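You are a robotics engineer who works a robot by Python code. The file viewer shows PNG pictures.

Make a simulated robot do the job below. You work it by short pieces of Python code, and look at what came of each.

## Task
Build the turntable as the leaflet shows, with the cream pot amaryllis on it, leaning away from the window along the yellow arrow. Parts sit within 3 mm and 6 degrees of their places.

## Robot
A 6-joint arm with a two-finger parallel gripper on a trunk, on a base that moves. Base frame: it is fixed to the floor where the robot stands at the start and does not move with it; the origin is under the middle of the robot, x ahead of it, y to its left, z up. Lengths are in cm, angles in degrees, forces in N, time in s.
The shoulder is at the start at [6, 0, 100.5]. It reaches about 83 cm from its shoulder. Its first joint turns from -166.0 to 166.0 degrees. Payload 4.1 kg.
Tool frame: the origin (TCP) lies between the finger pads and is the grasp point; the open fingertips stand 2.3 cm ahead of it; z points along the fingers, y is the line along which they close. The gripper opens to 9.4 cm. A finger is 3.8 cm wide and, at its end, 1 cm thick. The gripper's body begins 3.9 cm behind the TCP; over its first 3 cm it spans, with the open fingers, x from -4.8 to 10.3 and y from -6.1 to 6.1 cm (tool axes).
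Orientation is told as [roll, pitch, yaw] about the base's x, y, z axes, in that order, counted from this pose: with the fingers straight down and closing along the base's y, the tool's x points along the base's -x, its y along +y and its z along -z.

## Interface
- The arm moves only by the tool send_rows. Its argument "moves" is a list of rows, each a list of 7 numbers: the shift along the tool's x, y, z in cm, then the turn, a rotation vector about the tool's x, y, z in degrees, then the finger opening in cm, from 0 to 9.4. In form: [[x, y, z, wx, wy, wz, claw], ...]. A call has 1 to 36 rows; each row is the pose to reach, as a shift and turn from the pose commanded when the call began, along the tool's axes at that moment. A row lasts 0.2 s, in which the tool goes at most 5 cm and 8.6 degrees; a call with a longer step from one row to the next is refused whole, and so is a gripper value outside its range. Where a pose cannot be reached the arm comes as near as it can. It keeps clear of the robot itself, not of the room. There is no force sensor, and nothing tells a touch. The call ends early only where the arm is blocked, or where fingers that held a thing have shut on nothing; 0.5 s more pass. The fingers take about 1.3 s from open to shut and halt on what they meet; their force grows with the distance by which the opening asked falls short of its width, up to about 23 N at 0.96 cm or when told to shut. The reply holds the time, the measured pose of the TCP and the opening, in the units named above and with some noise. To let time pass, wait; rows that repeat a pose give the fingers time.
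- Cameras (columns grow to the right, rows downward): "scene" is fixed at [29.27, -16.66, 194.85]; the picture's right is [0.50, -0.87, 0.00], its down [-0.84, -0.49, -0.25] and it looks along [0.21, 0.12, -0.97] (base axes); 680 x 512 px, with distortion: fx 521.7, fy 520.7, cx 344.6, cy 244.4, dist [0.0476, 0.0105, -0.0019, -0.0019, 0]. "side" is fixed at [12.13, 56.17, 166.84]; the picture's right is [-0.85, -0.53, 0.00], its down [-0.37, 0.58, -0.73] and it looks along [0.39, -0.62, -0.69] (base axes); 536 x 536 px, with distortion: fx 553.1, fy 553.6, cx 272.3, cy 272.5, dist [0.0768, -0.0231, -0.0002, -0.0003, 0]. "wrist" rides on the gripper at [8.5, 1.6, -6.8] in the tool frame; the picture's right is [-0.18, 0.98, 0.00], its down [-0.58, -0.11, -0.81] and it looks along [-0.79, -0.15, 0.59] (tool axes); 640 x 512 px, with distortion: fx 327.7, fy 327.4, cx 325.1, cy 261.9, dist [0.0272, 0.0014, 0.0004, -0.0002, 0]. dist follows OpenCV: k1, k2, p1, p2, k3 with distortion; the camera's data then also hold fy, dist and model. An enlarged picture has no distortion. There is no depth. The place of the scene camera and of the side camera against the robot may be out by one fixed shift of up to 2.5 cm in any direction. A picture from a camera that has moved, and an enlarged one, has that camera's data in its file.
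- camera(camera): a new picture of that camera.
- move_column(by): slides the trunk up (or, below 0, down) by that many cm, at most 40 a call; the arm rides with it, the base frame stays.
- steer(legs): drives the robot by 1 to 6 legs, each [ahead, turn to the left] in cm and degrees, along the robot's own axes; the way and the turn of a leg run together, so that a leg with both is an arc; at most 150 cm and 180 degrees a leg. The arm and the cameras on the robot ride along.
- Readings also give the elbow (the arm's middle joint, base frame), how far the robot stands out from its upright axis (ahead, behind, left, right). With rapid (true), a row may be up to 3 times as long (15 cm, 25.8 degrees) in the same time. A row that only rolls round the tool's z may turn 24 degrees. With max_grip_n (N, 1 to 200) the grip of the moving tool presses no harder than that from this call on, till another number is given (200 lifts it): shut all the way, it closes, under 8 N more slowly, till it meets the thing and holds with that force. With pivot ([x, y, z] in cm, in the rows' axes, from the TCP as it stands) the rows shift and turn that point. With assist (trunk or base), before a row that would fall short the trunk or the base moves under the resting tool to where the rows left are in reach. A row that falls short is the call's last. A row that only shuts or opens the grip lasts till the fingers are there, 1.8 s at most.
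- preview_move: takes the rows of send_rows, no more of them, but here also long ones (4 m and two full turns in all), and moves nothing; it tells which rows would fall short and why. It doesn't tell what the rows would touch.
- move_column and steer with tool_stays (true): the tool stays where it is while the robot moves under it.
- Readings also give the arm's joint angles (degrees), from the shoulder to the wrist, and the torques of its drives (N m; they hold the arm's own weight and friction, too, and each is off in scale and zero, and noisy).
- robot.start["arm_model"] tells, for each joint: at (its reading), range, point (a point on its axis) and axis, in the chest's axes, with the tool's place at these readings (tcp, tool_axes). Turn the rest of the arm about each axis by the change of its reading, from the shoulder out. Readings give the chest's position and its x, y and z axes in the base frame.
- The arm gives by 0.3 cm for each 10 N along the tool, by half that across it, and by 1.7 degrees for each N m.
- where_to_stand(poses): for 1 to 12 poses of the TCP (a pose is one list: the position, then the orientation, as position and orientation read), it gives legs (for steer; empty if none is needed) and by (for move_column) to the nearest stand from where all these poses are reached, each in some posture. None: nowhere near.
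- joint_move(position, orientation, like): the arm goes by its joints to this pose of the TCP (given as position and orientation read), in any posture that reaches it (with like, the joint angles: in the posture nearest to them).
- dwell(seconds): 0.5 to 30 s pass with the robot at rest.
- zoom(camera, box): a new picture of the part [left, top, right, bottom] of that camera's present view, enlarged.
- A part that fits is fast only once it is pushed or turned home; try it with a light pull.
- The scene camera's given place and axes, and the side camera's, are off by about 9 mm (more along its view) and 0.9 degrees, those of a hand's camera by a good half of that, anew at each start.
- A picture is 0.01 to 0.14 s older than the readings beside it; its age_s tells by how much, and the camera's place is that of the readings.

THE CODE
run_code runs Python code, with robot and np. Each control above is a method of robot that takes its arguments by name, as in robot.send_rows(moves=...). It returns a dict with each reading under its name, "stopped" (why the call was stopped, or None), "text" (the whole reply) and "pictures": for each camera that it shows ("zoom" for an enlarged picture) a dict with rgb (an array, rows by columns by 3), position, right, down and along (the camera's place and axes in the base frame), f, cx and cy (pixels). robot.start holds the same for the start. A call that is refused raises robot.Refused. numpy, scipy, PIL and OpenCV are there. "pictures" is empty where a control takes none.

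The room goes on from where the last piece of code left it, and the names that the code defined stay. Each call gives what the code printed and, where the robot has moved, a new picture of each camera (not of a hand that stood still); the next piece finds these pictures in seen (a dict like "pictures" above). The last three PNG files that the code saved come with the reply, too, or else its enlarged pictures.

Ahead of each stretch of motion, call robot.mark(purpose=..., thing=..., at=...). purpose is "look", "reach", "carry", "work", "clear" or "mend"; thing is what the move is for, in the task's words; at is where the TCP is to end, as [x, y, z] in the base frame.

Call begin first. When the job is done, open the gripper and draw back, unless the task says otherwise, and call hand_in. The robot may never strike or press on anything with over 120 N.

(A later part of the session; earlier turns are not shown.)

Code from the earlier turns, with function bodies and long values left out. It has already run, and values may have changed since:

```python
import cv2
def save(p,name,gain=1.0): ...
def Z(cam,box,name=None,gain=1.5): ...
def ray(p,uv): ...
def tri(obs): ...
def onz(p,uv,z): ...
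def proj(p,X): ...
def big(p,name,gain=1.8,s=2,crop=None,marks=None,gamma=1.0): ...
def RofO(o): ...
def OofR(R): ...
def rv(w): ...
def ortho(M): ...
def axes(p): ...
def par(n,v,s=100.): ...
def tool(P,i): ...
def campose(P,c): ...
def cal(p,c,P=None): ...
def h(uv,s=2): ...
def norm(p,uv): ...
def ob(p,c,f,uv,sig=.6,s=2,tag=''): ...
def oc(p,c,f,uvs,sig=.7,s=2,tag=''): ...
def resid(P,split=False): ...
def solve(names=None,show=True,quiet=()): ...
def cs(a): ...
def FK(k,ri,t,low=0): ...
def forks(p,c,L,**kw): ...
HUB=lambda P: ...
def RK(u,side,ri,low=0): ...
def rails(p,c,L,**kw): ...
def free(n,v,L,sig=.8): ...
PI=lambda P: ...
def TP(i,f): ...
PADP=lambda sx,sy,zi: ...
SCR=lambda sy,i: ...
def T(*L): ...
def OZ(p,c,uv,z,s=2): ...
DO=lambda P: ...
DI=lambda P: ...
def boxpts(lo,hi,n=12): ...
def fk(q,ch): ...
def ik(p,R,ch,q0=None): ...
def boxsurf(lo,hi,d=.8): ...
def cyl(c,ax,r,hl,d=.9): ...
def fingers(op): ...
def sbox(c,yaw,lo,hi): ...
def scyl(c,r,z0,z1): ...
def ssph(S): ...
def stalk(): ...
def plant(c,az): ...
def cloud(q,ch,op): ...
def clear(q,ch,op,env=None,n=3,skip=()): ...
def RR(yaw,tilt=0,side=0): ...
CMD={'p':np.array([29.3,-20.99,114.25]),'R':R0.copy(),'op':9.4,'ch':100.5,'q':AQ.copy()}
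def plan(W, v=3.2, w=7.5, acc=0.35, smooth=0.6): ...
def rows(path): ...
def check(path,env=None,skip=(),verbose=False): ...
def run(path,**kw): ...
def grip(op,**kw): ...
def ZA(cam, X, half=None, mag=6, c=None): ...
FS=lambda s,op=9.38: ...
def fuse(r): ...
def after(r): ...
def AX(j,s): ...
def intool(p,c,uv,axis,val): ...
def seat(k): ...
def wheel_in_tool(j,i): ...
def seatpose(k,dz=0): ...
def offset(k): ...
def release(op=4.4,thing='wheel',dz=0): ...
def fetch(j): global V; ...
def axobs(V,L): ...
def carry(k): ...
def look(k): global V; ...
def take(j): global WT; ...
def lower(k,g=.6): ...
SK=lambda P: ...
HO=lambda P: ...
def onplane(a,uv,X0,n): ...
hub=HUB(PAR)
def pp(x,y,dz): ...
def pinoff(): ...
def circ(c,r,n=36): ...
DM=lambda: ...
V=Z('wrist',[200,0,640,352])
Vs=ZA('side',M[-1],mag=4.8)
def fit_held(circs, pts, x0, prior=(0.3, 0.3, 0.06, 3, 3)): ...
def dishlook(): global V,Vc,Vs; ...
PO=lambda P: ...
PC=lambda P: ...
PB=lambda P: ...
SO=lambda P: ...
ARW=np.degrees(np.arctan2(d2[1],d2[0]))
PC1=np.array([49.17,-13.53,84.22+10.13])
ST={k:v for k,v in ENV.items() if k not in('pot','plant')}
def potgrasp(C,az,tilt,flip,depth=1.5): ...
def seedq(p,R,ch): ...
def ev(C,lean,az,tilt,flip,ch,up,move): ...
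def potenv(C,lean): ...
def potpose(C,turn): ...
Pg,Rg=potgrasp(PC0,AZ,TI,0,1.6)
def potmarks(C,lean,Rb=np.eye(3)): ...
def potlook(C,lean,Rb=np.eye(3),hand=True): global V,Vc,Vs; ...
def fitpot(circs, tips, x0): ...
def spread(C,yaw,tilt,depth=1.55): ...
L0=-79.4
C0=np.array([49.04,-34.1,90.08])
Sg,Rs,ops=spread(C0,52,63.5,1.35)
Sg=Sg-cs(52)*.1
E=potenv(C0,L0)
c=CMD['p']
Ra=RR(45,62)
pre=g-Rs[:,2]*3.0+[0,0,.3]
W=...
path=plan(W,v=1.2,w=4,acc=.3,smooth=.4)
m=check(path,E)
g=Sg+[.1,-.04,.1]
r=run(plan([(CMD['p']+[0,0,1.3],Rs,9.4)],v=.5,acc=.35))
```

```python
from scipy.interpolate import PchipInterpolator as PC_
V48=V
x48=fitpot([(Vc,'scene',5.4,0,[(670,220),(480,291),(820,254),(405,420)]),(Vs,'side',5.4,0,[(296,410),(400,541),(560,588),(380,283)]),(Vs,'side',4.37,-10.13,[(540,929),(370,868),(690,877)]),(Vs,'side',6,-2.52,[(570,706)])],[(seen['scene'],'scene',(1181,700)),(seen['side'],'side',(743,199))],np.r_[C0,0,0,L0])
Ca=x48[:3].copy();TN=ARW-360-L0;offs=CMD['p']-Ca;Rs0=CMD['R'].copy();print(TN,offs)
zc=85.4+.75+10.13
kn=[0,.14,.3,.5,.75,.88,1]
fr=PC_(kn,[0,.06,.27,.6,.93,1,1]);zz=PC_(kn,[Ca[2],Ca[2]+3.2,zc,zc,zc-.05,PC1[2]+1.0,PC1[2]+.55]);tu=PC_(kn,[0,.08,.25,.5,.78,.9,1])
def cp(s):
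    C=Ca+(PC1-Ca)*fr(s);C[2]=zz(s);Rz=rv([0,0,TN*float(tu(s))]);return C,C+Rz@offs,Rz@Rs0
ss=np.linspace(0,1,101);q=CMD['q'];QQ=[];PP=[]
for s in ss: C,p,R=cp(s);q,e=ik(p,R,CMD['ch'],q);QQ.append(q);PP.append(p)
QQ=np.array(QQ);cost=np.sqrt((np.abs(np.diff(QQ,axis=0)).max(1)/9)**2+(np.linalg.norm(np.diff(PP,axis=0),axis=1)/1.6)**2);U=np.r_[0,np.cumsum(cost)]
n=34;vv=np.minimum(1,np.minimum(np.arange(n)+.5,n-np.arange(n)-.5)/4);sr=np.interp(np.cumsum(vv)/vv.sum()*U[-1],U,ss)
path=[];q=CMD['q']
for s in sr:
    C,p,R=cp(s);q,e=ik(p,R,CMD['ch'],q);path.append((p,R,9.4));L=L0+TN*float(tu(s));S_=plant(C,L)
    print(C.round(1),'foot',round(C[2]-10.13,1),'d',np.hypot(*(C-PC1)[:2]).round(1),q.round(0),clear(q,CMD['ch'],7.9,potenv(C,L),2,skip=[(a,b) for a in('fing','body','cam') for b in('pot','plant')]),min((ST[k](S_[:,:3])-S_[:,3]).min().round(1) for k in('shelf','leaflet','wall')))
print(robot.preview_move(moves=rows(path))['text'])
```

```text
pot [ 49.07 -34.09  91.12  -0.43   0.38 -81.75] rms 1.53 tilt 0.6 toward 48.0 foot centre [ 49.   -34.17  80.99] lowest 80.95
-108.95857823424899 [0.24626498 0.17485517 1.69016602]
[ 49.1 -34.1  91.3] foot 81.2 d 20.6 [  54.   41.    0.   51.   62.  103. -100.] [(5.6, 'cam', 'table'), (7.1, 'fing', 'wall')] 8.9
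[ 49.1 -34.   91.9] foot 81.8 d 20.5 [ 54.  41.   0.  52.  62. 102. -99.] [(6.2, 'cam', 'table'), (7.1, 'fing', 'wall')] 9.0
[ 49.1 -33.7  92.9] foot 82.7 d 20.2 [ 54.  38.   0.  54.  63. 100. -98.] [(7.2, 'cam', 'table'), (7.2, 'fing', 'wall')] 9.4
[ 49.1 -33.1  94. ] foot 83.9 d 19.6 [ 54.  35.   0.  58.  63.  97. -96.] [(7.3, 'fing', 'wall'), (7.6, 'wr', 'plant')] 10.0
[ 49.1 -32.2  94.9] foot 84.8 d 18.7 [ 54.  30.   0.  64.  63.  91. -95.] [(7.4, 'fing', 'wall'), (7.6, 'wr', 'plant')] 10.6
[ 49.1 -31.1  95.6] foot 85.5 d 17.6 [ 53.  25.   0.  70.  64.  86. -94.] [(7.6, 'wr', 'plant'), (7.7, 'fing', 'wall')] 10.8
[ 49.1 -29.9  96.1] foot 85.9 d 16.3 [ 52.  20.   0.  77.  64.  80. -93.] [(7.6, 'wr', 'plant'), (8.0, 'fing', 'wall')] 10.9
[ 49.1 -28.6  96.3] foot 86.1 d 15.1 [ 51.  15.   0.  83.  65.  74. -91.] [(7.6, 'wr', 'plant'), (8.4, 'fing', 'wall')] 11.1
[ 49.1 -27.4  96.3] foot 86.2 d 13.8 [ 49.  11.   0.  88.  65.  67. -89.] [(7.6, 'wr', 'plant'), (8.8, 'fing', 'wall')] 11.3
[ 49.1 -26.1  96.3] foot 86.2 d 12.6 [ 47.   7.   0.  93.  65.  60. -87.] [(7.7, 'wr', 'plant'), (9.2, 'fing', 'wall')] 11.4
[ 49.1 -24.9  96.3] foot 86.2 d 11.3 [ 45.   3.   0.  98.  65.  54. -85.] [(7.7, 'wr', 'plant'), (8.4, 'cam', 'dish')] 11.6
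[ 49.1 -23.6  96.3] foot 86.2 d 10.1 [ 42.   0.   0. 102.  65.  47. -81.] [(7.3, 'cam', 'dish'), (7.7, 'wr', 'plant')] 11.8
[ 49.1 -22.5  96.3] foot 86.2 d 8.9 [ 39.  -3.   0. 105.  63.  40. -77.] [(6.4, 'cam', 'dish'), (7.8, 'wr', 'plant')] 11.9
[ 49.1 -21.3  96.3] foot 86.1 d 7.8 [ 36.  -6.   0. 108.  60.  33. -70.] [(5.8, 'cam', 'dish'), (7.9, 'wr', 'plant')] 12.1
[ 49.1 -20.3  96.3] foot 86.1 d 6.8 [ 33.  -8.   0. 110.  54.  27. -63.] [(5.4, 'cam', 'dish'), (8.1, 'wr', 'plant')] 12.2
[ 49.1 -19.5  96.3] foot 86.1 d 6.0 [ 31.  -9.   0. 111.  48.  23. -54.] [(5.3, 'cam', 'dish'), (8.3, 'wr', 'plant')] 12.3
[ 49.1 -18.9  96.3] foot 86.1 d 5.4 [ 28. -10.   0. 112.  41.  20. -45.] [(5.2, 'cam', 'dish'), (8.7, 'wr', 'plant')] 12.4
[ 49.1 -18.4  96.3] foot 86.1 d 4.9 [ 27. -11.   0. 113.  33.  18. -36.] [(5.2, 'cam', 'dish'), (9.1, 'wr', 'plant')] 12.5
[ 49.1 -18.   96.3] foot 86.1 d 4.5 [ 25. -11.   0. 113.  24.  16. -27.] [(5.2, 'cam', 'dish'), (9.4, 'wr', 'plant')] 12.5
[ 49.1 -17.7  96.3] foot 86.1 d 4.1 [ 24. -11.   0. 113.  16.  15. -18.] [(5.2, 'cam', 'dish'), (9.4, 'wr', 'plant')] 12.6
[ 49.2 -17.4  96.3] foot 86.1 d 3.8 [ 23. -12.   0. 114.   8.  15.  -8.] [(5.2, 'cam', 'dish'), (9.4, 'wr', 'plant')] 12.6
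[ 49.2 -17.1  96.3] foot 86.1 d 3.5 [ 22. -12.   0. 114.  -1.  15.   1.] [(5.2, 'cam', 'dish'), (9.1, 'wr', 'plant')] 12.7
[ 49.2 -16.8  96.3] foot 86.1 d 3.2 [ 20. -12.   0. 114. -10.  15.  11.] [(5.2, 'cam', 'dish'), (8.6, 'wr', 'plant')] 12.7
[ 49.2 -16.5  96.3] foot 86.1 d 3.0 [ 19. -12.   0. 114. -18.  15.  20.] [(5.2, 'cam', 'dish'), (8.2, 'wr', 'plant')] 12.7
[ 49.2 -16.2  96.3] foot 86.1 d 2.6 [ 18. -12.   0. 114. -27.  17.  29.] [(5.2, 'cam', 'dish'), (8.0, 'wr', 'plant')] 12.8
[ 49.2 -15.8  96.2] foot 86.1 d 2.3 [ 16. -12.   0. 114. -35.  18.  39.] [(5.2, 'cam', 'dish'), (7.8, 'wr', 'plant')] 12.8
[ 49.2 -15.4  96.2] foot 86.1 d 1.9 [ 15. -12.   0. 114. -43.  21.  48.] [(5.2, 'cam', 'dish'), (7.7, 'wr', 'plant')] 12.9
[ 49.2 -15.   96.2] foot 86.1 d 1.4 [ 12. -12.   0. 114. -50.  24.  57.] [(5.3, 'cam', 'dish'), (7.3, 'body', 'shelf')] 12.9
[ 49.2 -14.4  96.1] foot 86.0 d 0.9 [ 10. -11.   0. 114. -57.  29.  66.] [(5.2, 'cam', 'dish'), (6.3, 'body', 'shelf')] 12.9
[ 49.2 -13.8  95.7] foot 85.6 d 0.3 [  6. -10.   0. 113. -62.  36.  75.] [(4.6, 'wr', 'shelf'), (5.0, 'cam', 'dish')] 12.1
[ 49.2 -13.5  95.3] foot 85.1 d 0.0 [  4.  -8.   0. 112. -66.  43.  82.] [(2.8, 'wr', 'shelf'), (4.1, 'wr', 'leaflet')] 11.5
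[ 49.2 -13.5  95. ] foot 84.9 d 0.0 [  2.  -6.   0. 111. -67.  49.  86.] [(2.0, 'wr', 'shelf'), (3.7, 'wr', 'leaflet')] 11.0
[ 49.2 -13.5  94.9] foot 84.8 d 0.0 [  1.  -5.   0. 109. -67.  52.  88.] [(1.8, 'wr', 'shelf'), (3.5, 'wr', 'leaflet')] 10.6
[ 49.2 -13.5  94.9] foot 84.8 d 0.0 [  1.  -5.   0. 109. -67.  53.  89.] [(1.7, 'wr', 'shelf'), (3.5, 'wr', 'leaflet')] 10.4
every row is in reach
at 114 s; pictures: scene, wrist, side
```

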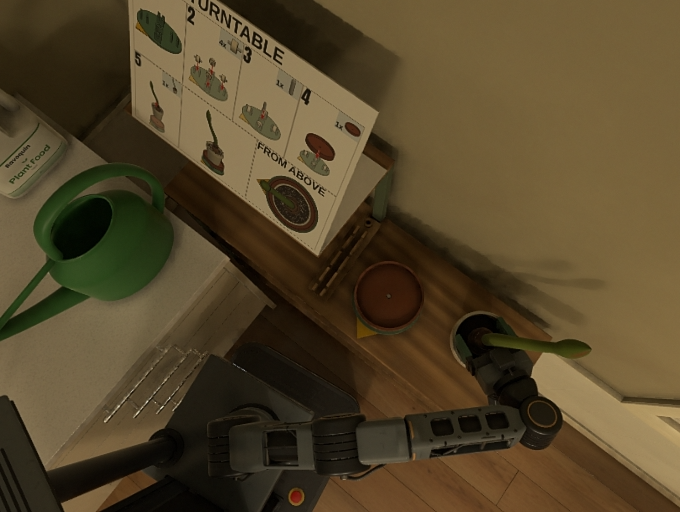

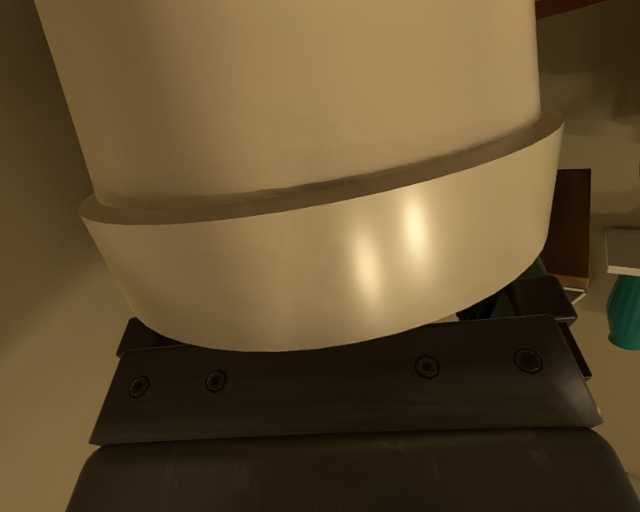

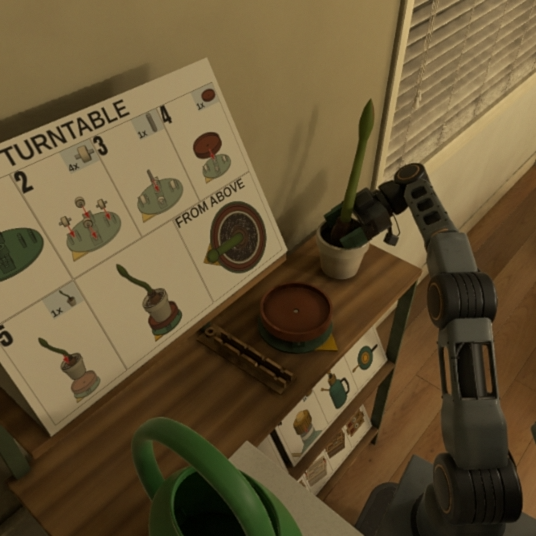

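```python
b=np.array([.13,-.03,0]);offs=CMD['p']-Ca-b;zc+=.2;zz=PC_(kn,[Ca[2],Ca[2]+3.3,zc,zc,zc-.15,PC1[2]+1.05,PC1[2]+.55])
path=[(cp(s)[1]+b,cp(s)[2],9.4) for s in sr]
robot.mark(purpose='carry',thing='cream pot amaryllis',at=[float(x) for x in path[-1][0]-[0,0,.6]])
r=run(path)
potlook(PC1+[0,0,.55],ARW)
```

```text
pose 49 t 122.0 stop None cmd [ 49.46 -13.74  96.59] err [-0.09 -0.07 -0.35] ori [ -0.1 -63.6 -56.7] cmd [ -0.  -63.5 -57. ] op 7.92 chest [0.12, 0.03, 77.95] tq [0.66, -12.68, 0.55, -11.6, -1.76, -0.03, 0.12]
at 123 s; pictures: scene, wrist, side, a.png, b.png, c.png
```

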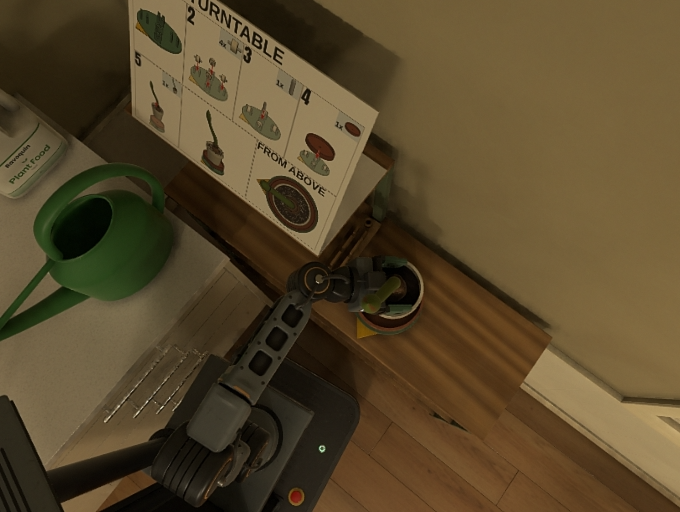

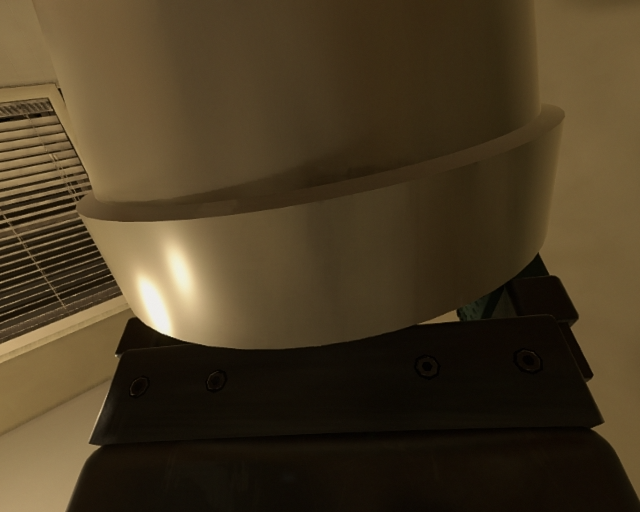

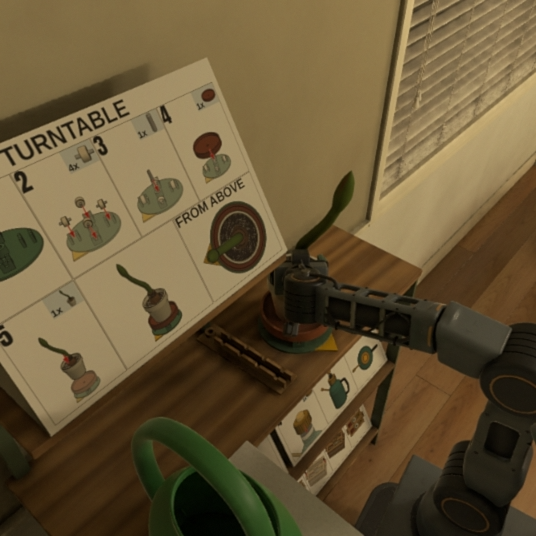

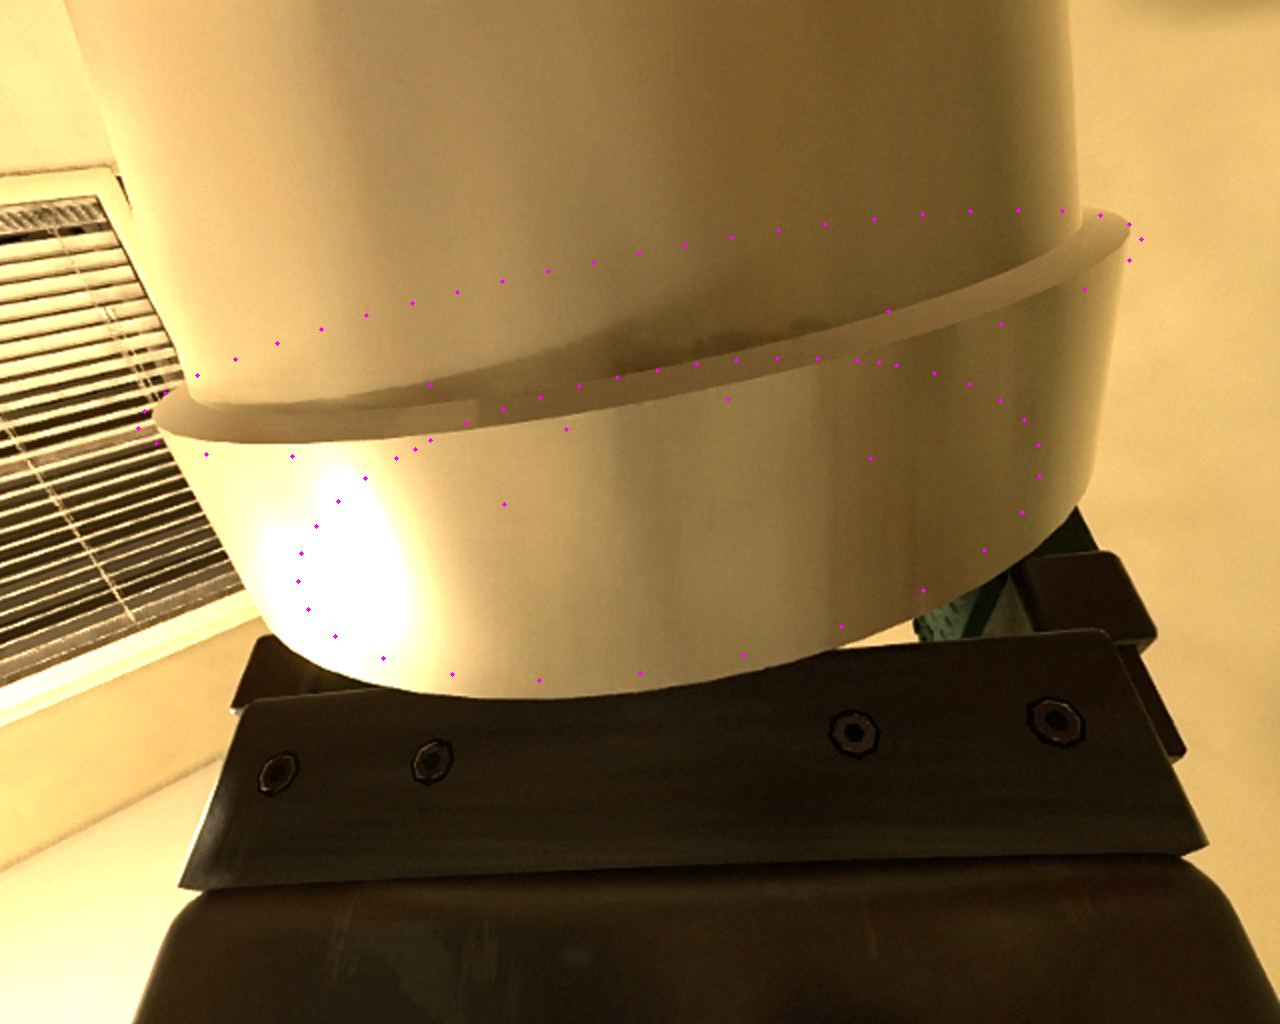

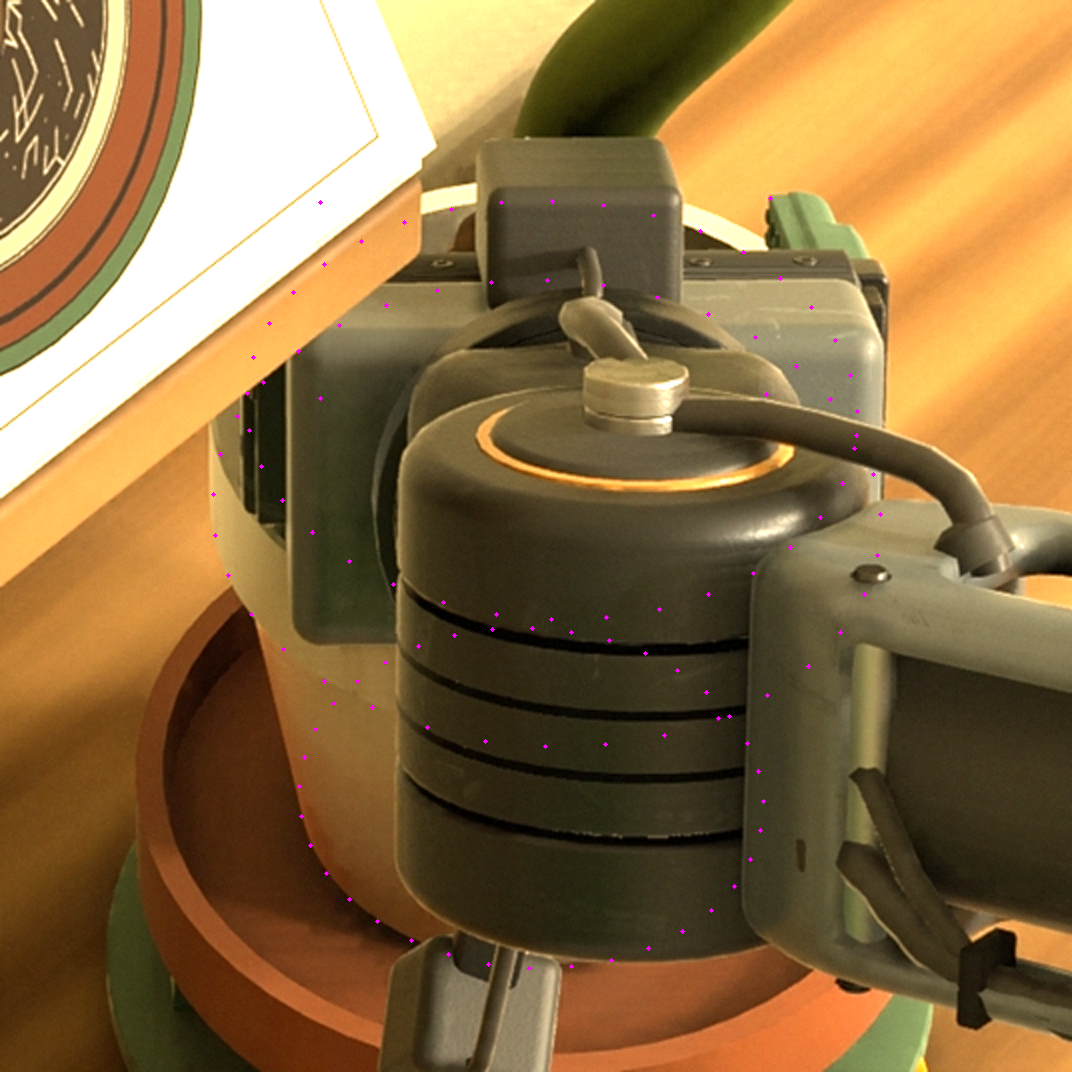

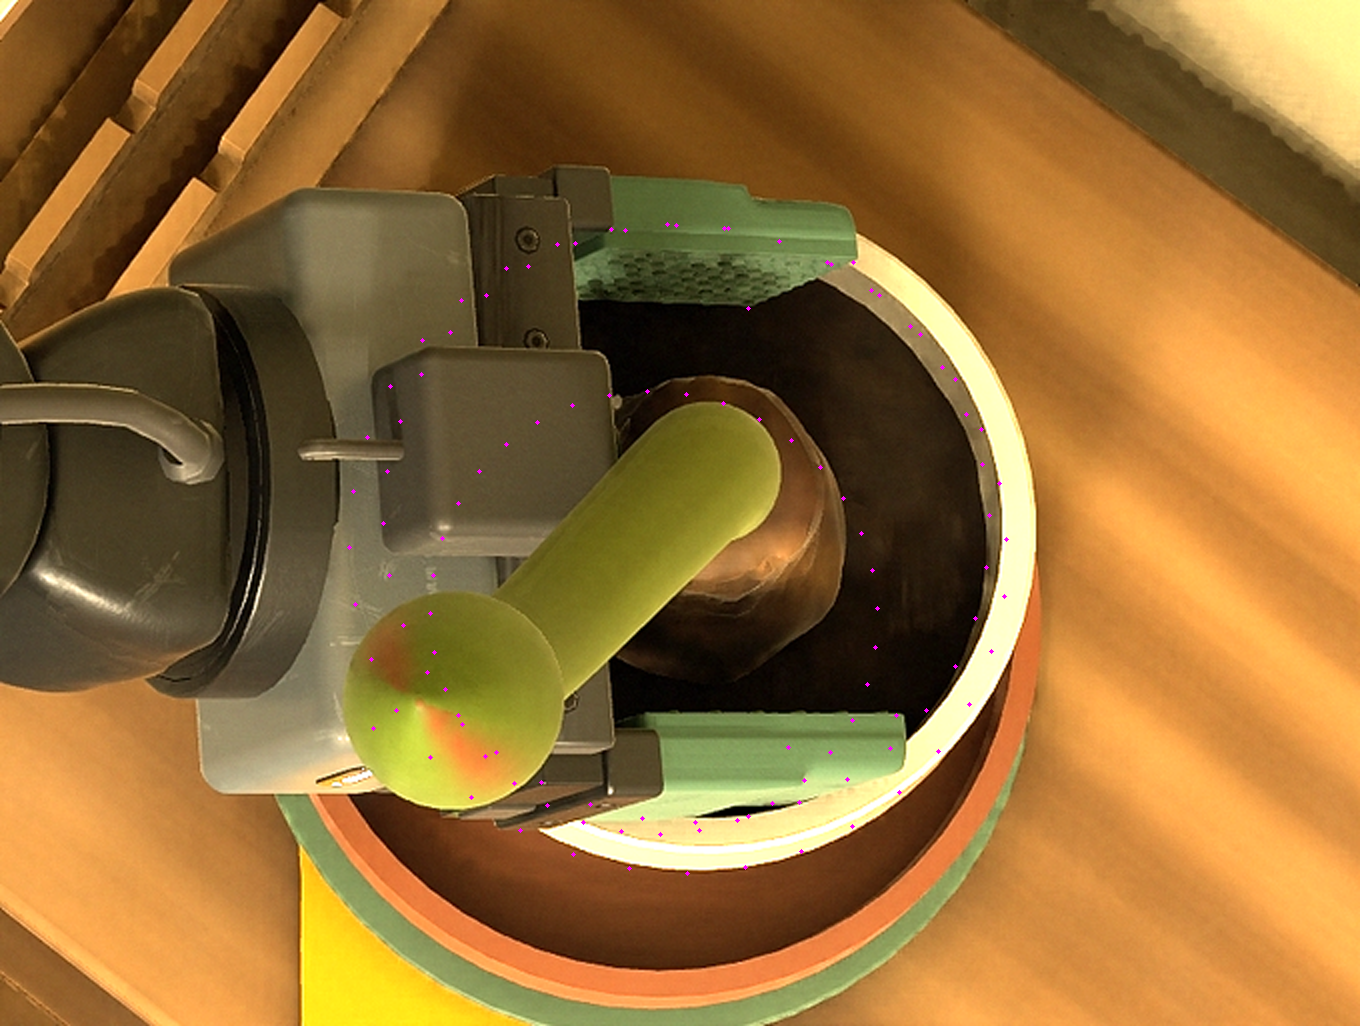

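```python
tp=PC1+cs(ARW)*9.62+[0,0,27.7];Ts=ZA('side',tp);big(Ts,'a.png',2,marks=proj(cal(Ts,'side'),tp))
big(Vc,'b.png',1.7)
def findtip(p):
    a=p['rgb'].astype(int);m=cv2.medianBlur(((a[...,1]>=a[...,0]-6)&(a[...,2]<.45*a[...,1])).astype(np.uint8),3)
    n_,lab,st,_=cv2.connectedComponentsWithStats(m);k=1+st[1:,4].argmax();ys,xs=np.where(lab==k);y=ys.min();return (2*xs[ys<=y+1].mean()+.5,2*y-.5)
print(findtip(Ts))
```

```text
(np.float64(507.0), np.float64(523.5))
at 125 s; pictures: a.png, b.png
```

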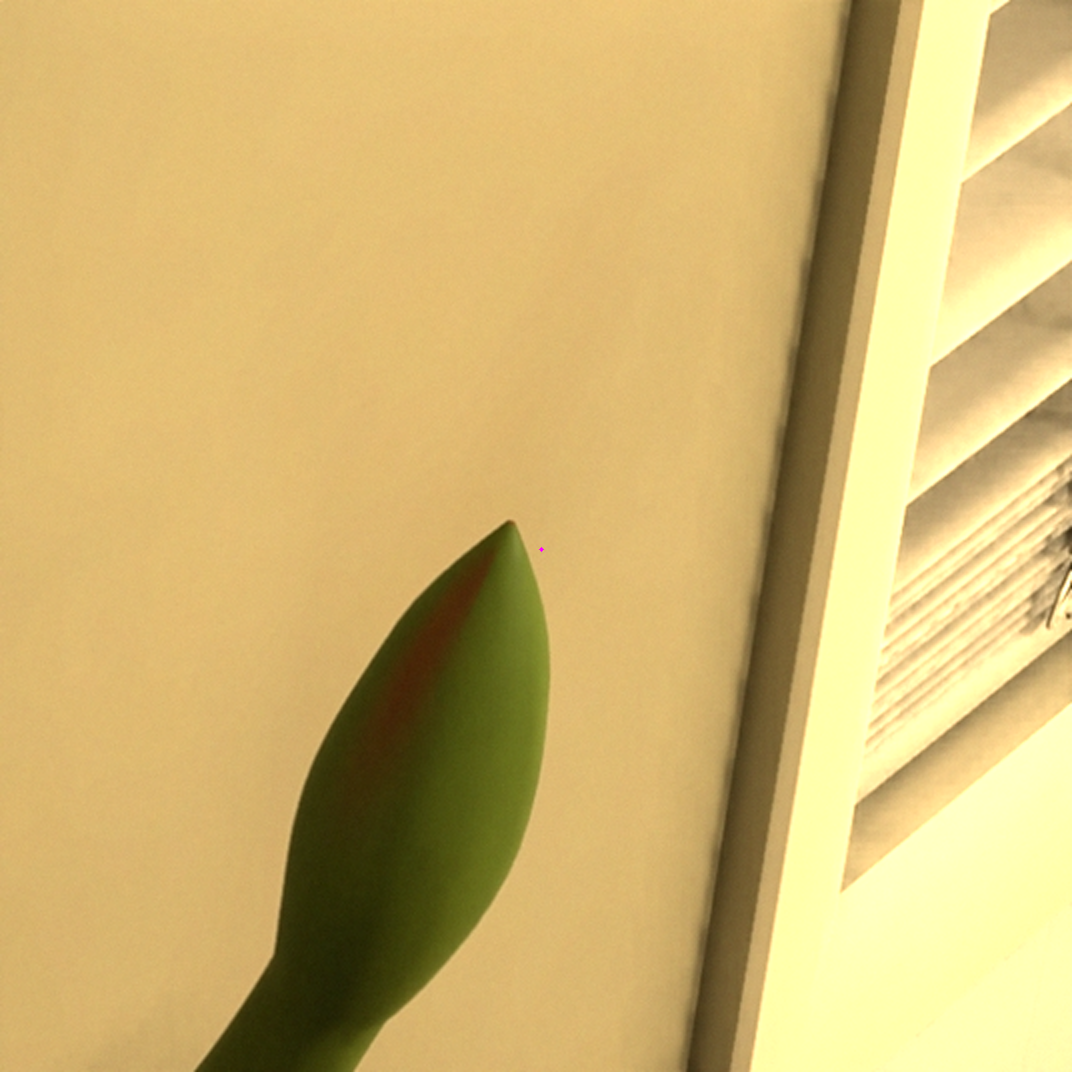

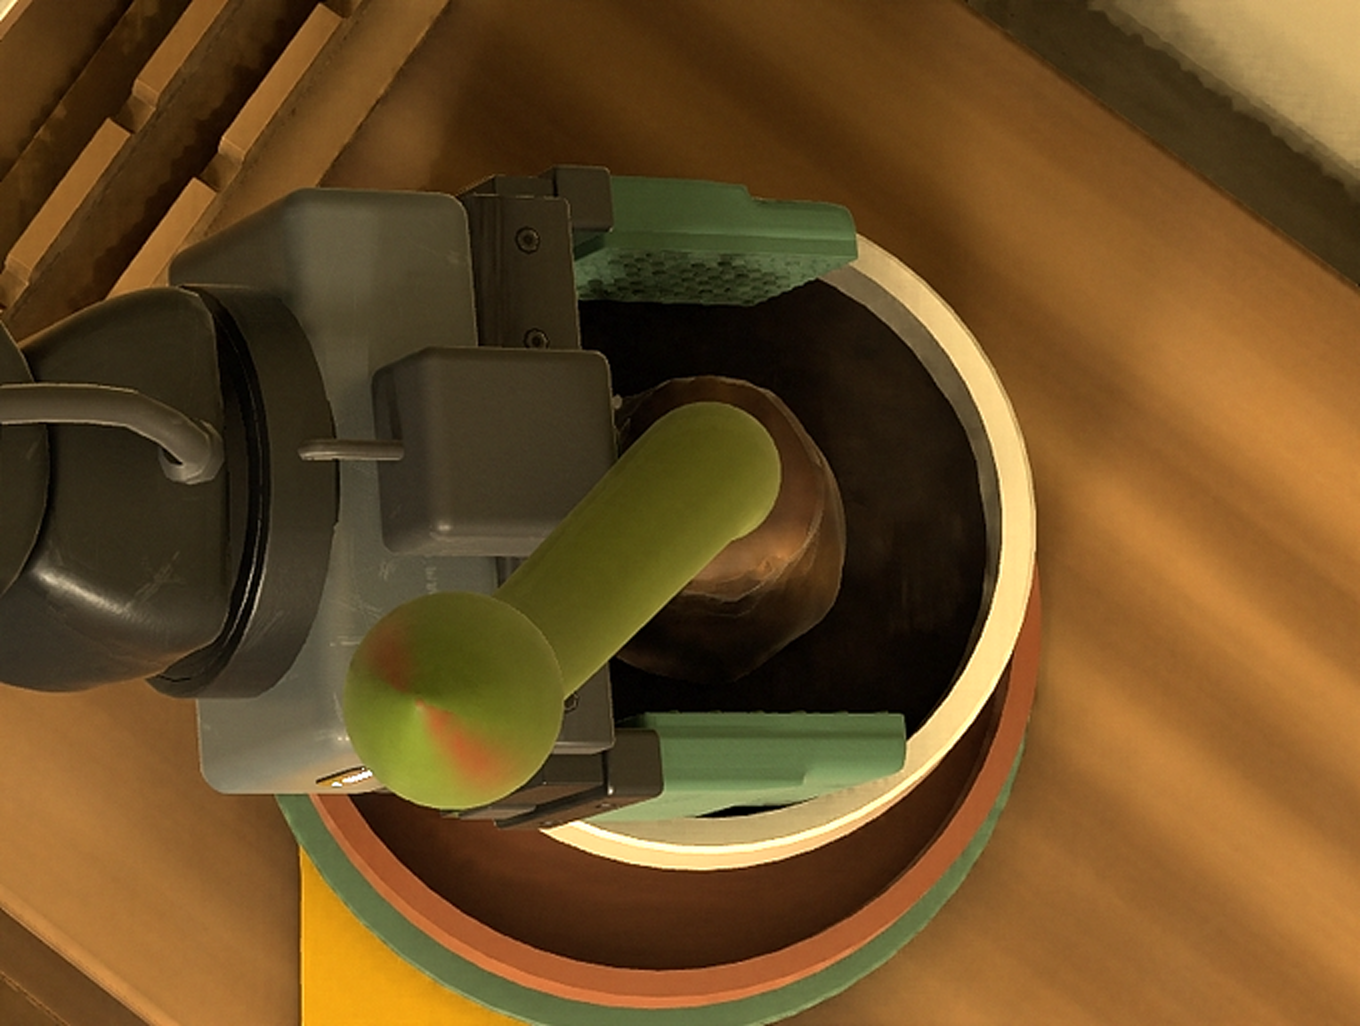

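```python
i=CMD['i']
cc=[(Vc,'scene',5.4,0,[(1000,520),(880,278),(960,365),(965,660),(925,720)]),(Vc,'scene',6,-.12,[(1036,520),(950,301)]),(Vc,'scene',6,-2.52,[(690,870),(580,850)]),(Vs,'side',4.37,-10.13,[(350,899),(410,938)]),(Vs,'side',6,-2.52,[(250,614),(228,574)]),(Vs,'side',5.4,0,[(450,211),(720,241)])]
tips=[(Vc,'scene',(419,702)),(Ts,'side',(511,520))]
x49=fitpot(cc,tips,np.r_[PC1,0,0,ARW])
x49b=fitpot(cc+[(V,i,6,-2.52,[(153,420),(1130,230),(290,444),(700,390),(1000,307)]),(V,i,6,-.12,[(530,699),(850,647),(320,664)])],tips,x49)
print(hub)
```

```text
pot [ 49.4  -13.71  94.72   0.15   0.82 172.26] rms 1.21 tilt 0.8 toward -11.0 foot centre [ 49.26 -13.68  84.59] lowest 84.53
pot [ 49.37 -13.68  94.79   0.41   0.84 171.54] rms 1.38 tilt 0.9 toward -26.0 foot centre [ 49.22 -13.61  84.66] lowest 84.59
[ 49.18515285 -13.48510404  82.27778951]
at 125 s; pictures: none, as the robot has not moved
```

```python
tgt=CMD['p']+np.array([-0.08,0.13,-0.58])
path=plan([(tgt,CMD['R'],9.4)],v=0.3,acc=.5)
check(path,potenv(PC1,ARW),verbose=True)
robot.mark(purpose='carry',thing='cream pot amaryllis',at=[float(x) for x in tgt])
r=run(path)
potlook(PC1,ARW)
```

```text
[ 49.4 -13.7  96.5] [  1.  -4.   0. 109. -68.  54.  89.] [(-0.3, 'fing', 'pot'), (0.5, 'body', 'plant'), (1.6, 'body', 'pot')]
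[ 49.4 -13.7  96.3] [  1.  -4.   0. 109. -68.  54.  89.] [(-0.3, 'fing', 'pot'), (0.6, 'body', 'plant'), (1.4, 'body', 'pot')]
[ 49.4 -13.6  96.1] [  1.  -4.   0. 110. -68.  53.  90.] [(-0.3, 'fing', 'pot'), (0.7, 'body', 'plant'), (1.1, 'body', 'pot')]
[ 49.4 -13.6  96. ] [  1.  -4.   0. 110. -68.  53.  90.] [(-0.3, 'fing', 'pot'), (0.7, 'body', 'plant'), (1.1, 'body', 'pot')]
4 rows; clear [(-0.3, ('fing', 'pot')), (0.5, ('body', 'plant')), (1.1, ('body', 'pot')), (1.7, ('wr', 'shelf')), (1.9, ('fing', 'plant'))]
pose 50 t 126.5 stop None cmd [ 49.38 -13.61  96.01] err [-0.11 -0.   -0.07] ori [  0.6 -63.9 -57.3] cmd [  0.  -63.5 -57. ] op 7.93 chest [0.11, 0.04, 77.96] tq [0.05, -10.79, 0.32, -9.03, -1.25, 0.22, -0.06]
at 128 s; pictures: scene, wrist, side, a.png, b.png, c.png
```

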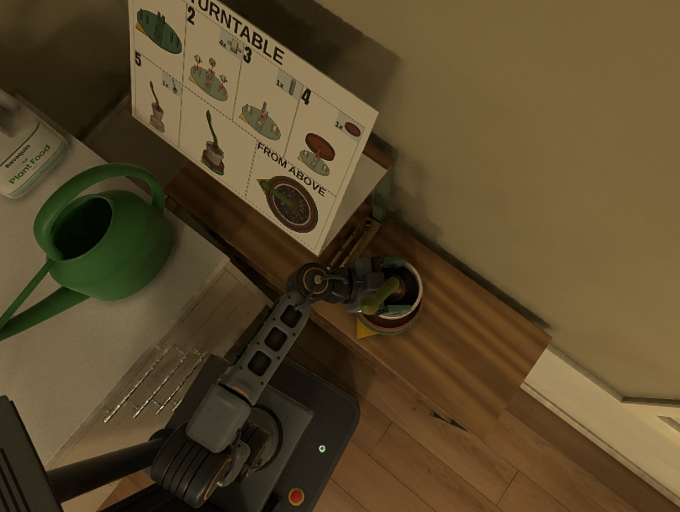

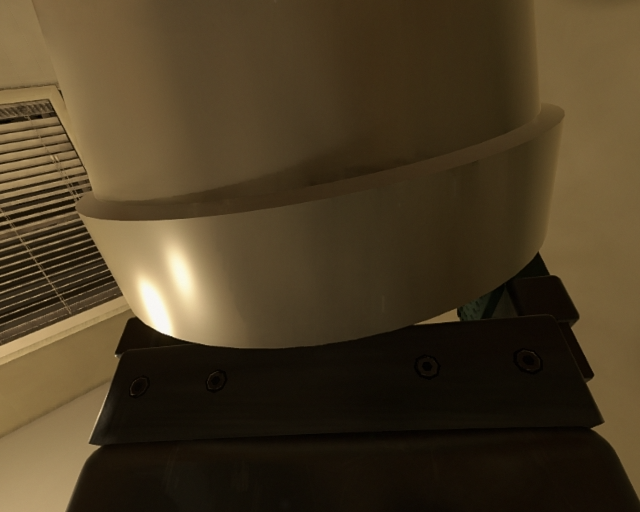

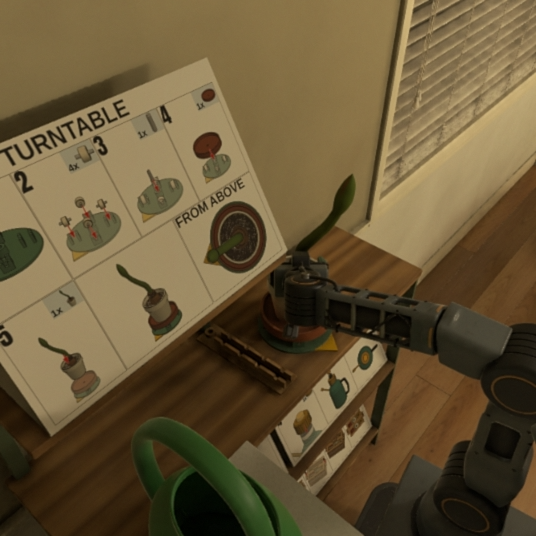

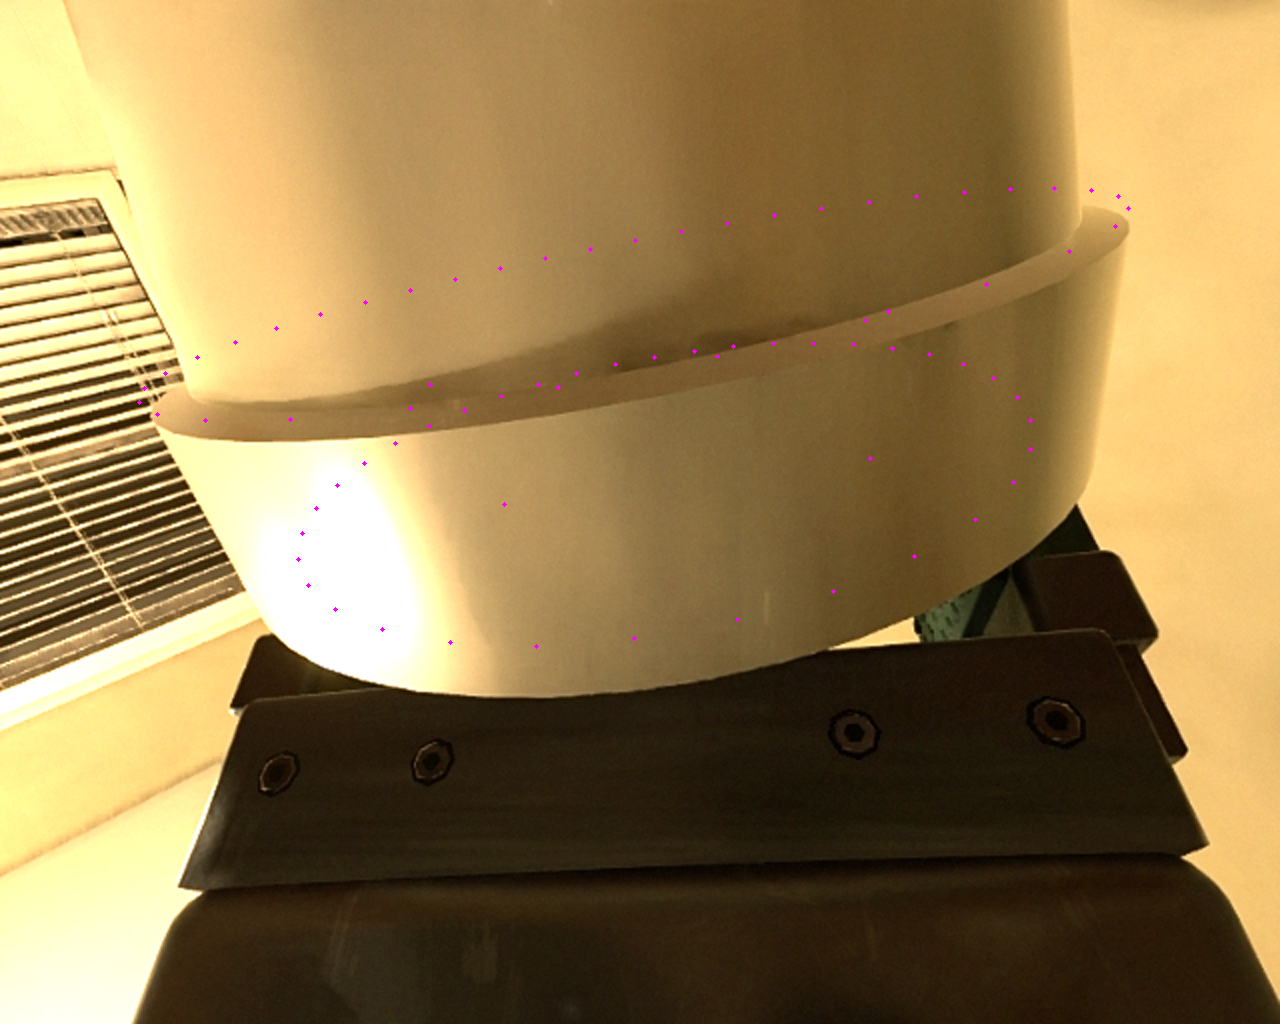

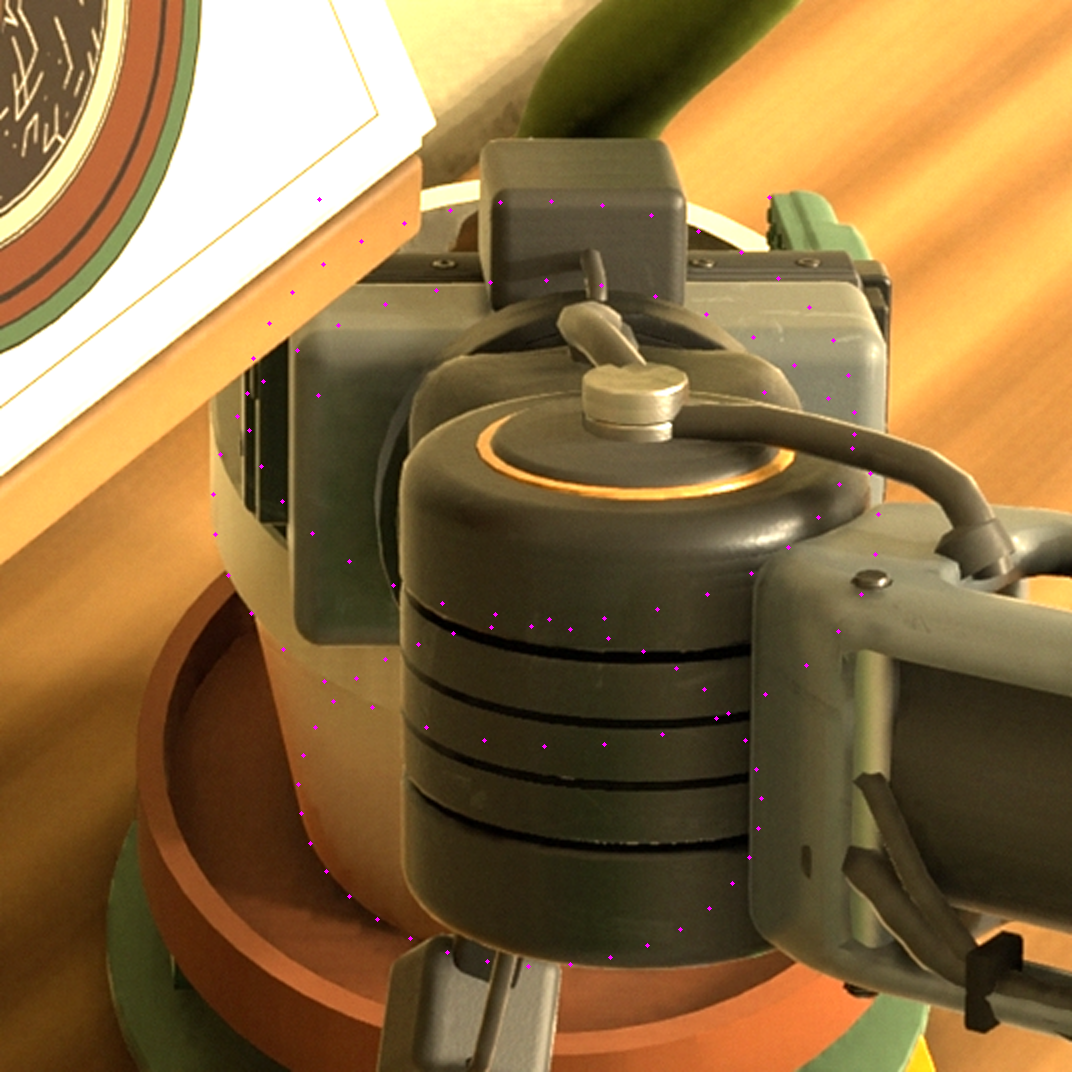

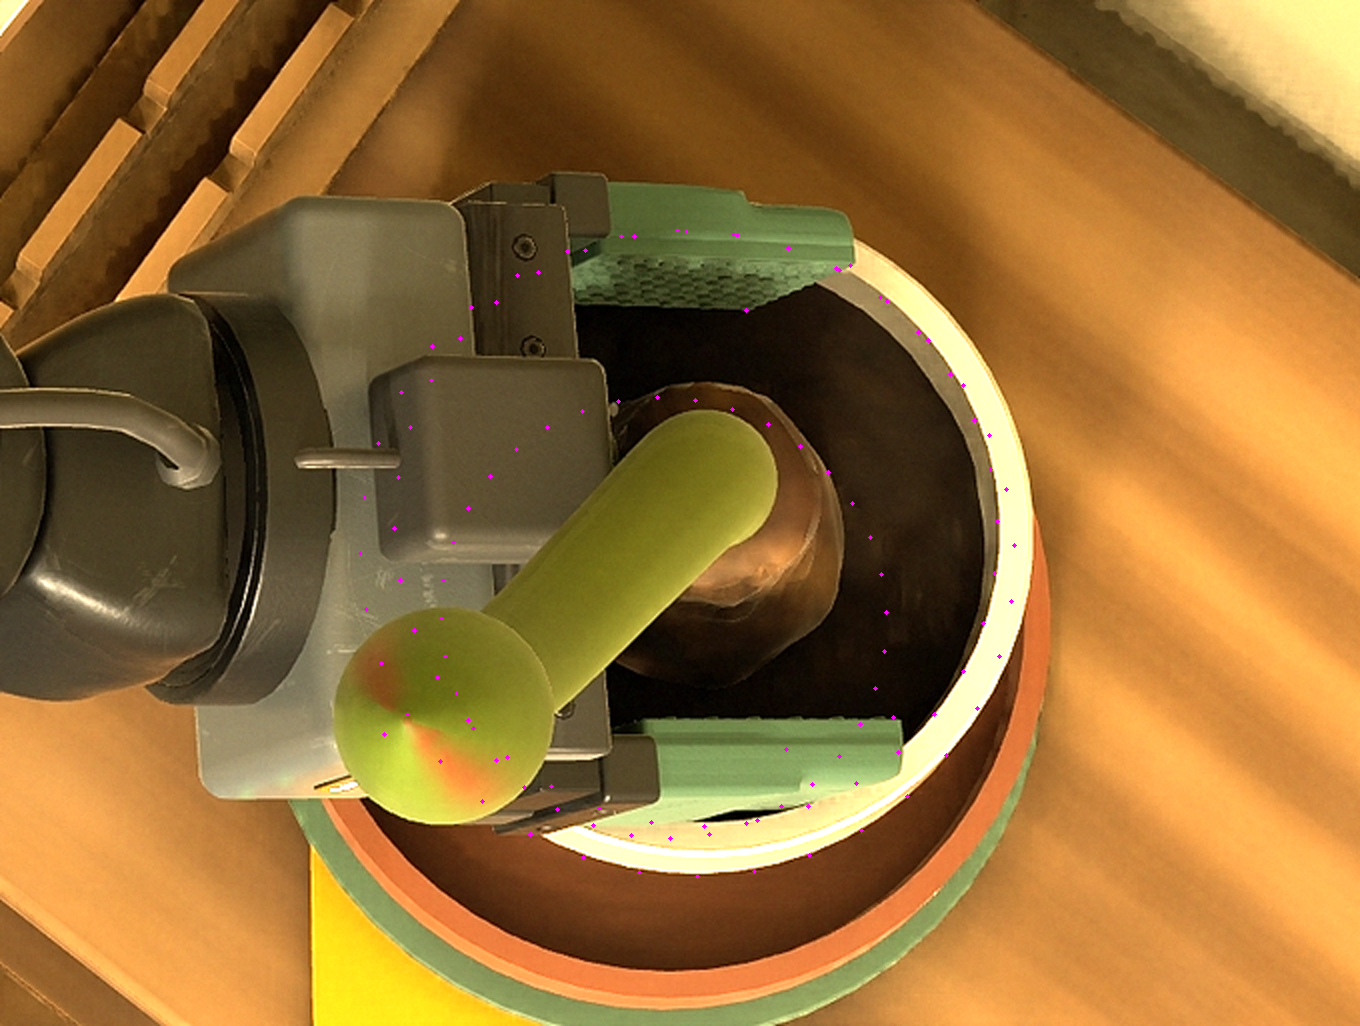

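```python
x=fitpot([(Vc,'scene',6,-0.12,[(1032,515),(1000,375),(940,300),(870,248),(1020,620),(975,722),(900,806),(800,858),(700,874),(600,861)]),
 (V,50,6,-2.52,[(200,438),(300,441),(400,435),(500,424),(600,408),(700,389),(800,365),(900,337),(1000,303),(1100,256)]),
 (V,50,6,-0.12,[(270,628),(400,688),(520,698),(700,680),(830,650),(950,602),(1060,524)]),
 (Vs,'side',4.37,-10.13,[(330,872),(360,903),(400,927)])],[(Vc,'scene',(405,722))],[*PC1,0,0,ARW])
Vt=ZA('side',PC1+cs(ARW)*9.62+[0,0,24],mag=5.5)
big(Vt,'a.png',2.2,marks=proj(cal(Vt,'side'),[PC1+cs(ARW)*9.62+[0,0,27.22]]))
Vf=ZA('side',PC1-[0,0,11],mag=5.5)
big(Vf,'b.png',2.4,marks=proj(cal(Vf,'side'),circ(PC1-[0,0,10.13],4.37)))
print(r['text'])
```

```text
pot [ 49.13 -13.62  94.46   0.86   0.1  169.44] rms 2.54 tilt 0.9 toward -83.0 foot centre [ 49.11 -13.47  84.34] lowest 84.27
time: 126.5
position: [49.24, -13.47, 95.92]
orientation: [0.7, -63.9, -57.4]
opening: 7.93
joint angles: [0.6, -4.6, 0.0, 110.3, -68.8, 53.0, 90.7]
joint torques: [0.05, -10.79, 0.32, -9.03, -1.25, 0.22, -0.06]
elbow: [6.91, -0.06, 109.49]
joints allow a turn about the tool's z of: [80.0, -260.0]
trunk travel left (down, up): [-21.0, 38.0]
robot x, y, heading: [0.33, -0.13, 0.2]
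stands out: [55.0, 25.5, 26.8, 26.8]
chest position: [0.11, 0.04, 77.96]
chest axes: [[1.0, 0.0, -0.0002], [0.0, 1.0, 0.0], [0.0002, 0.0, 1.0]]
at 131 s; pictures: a.png, b.png
```

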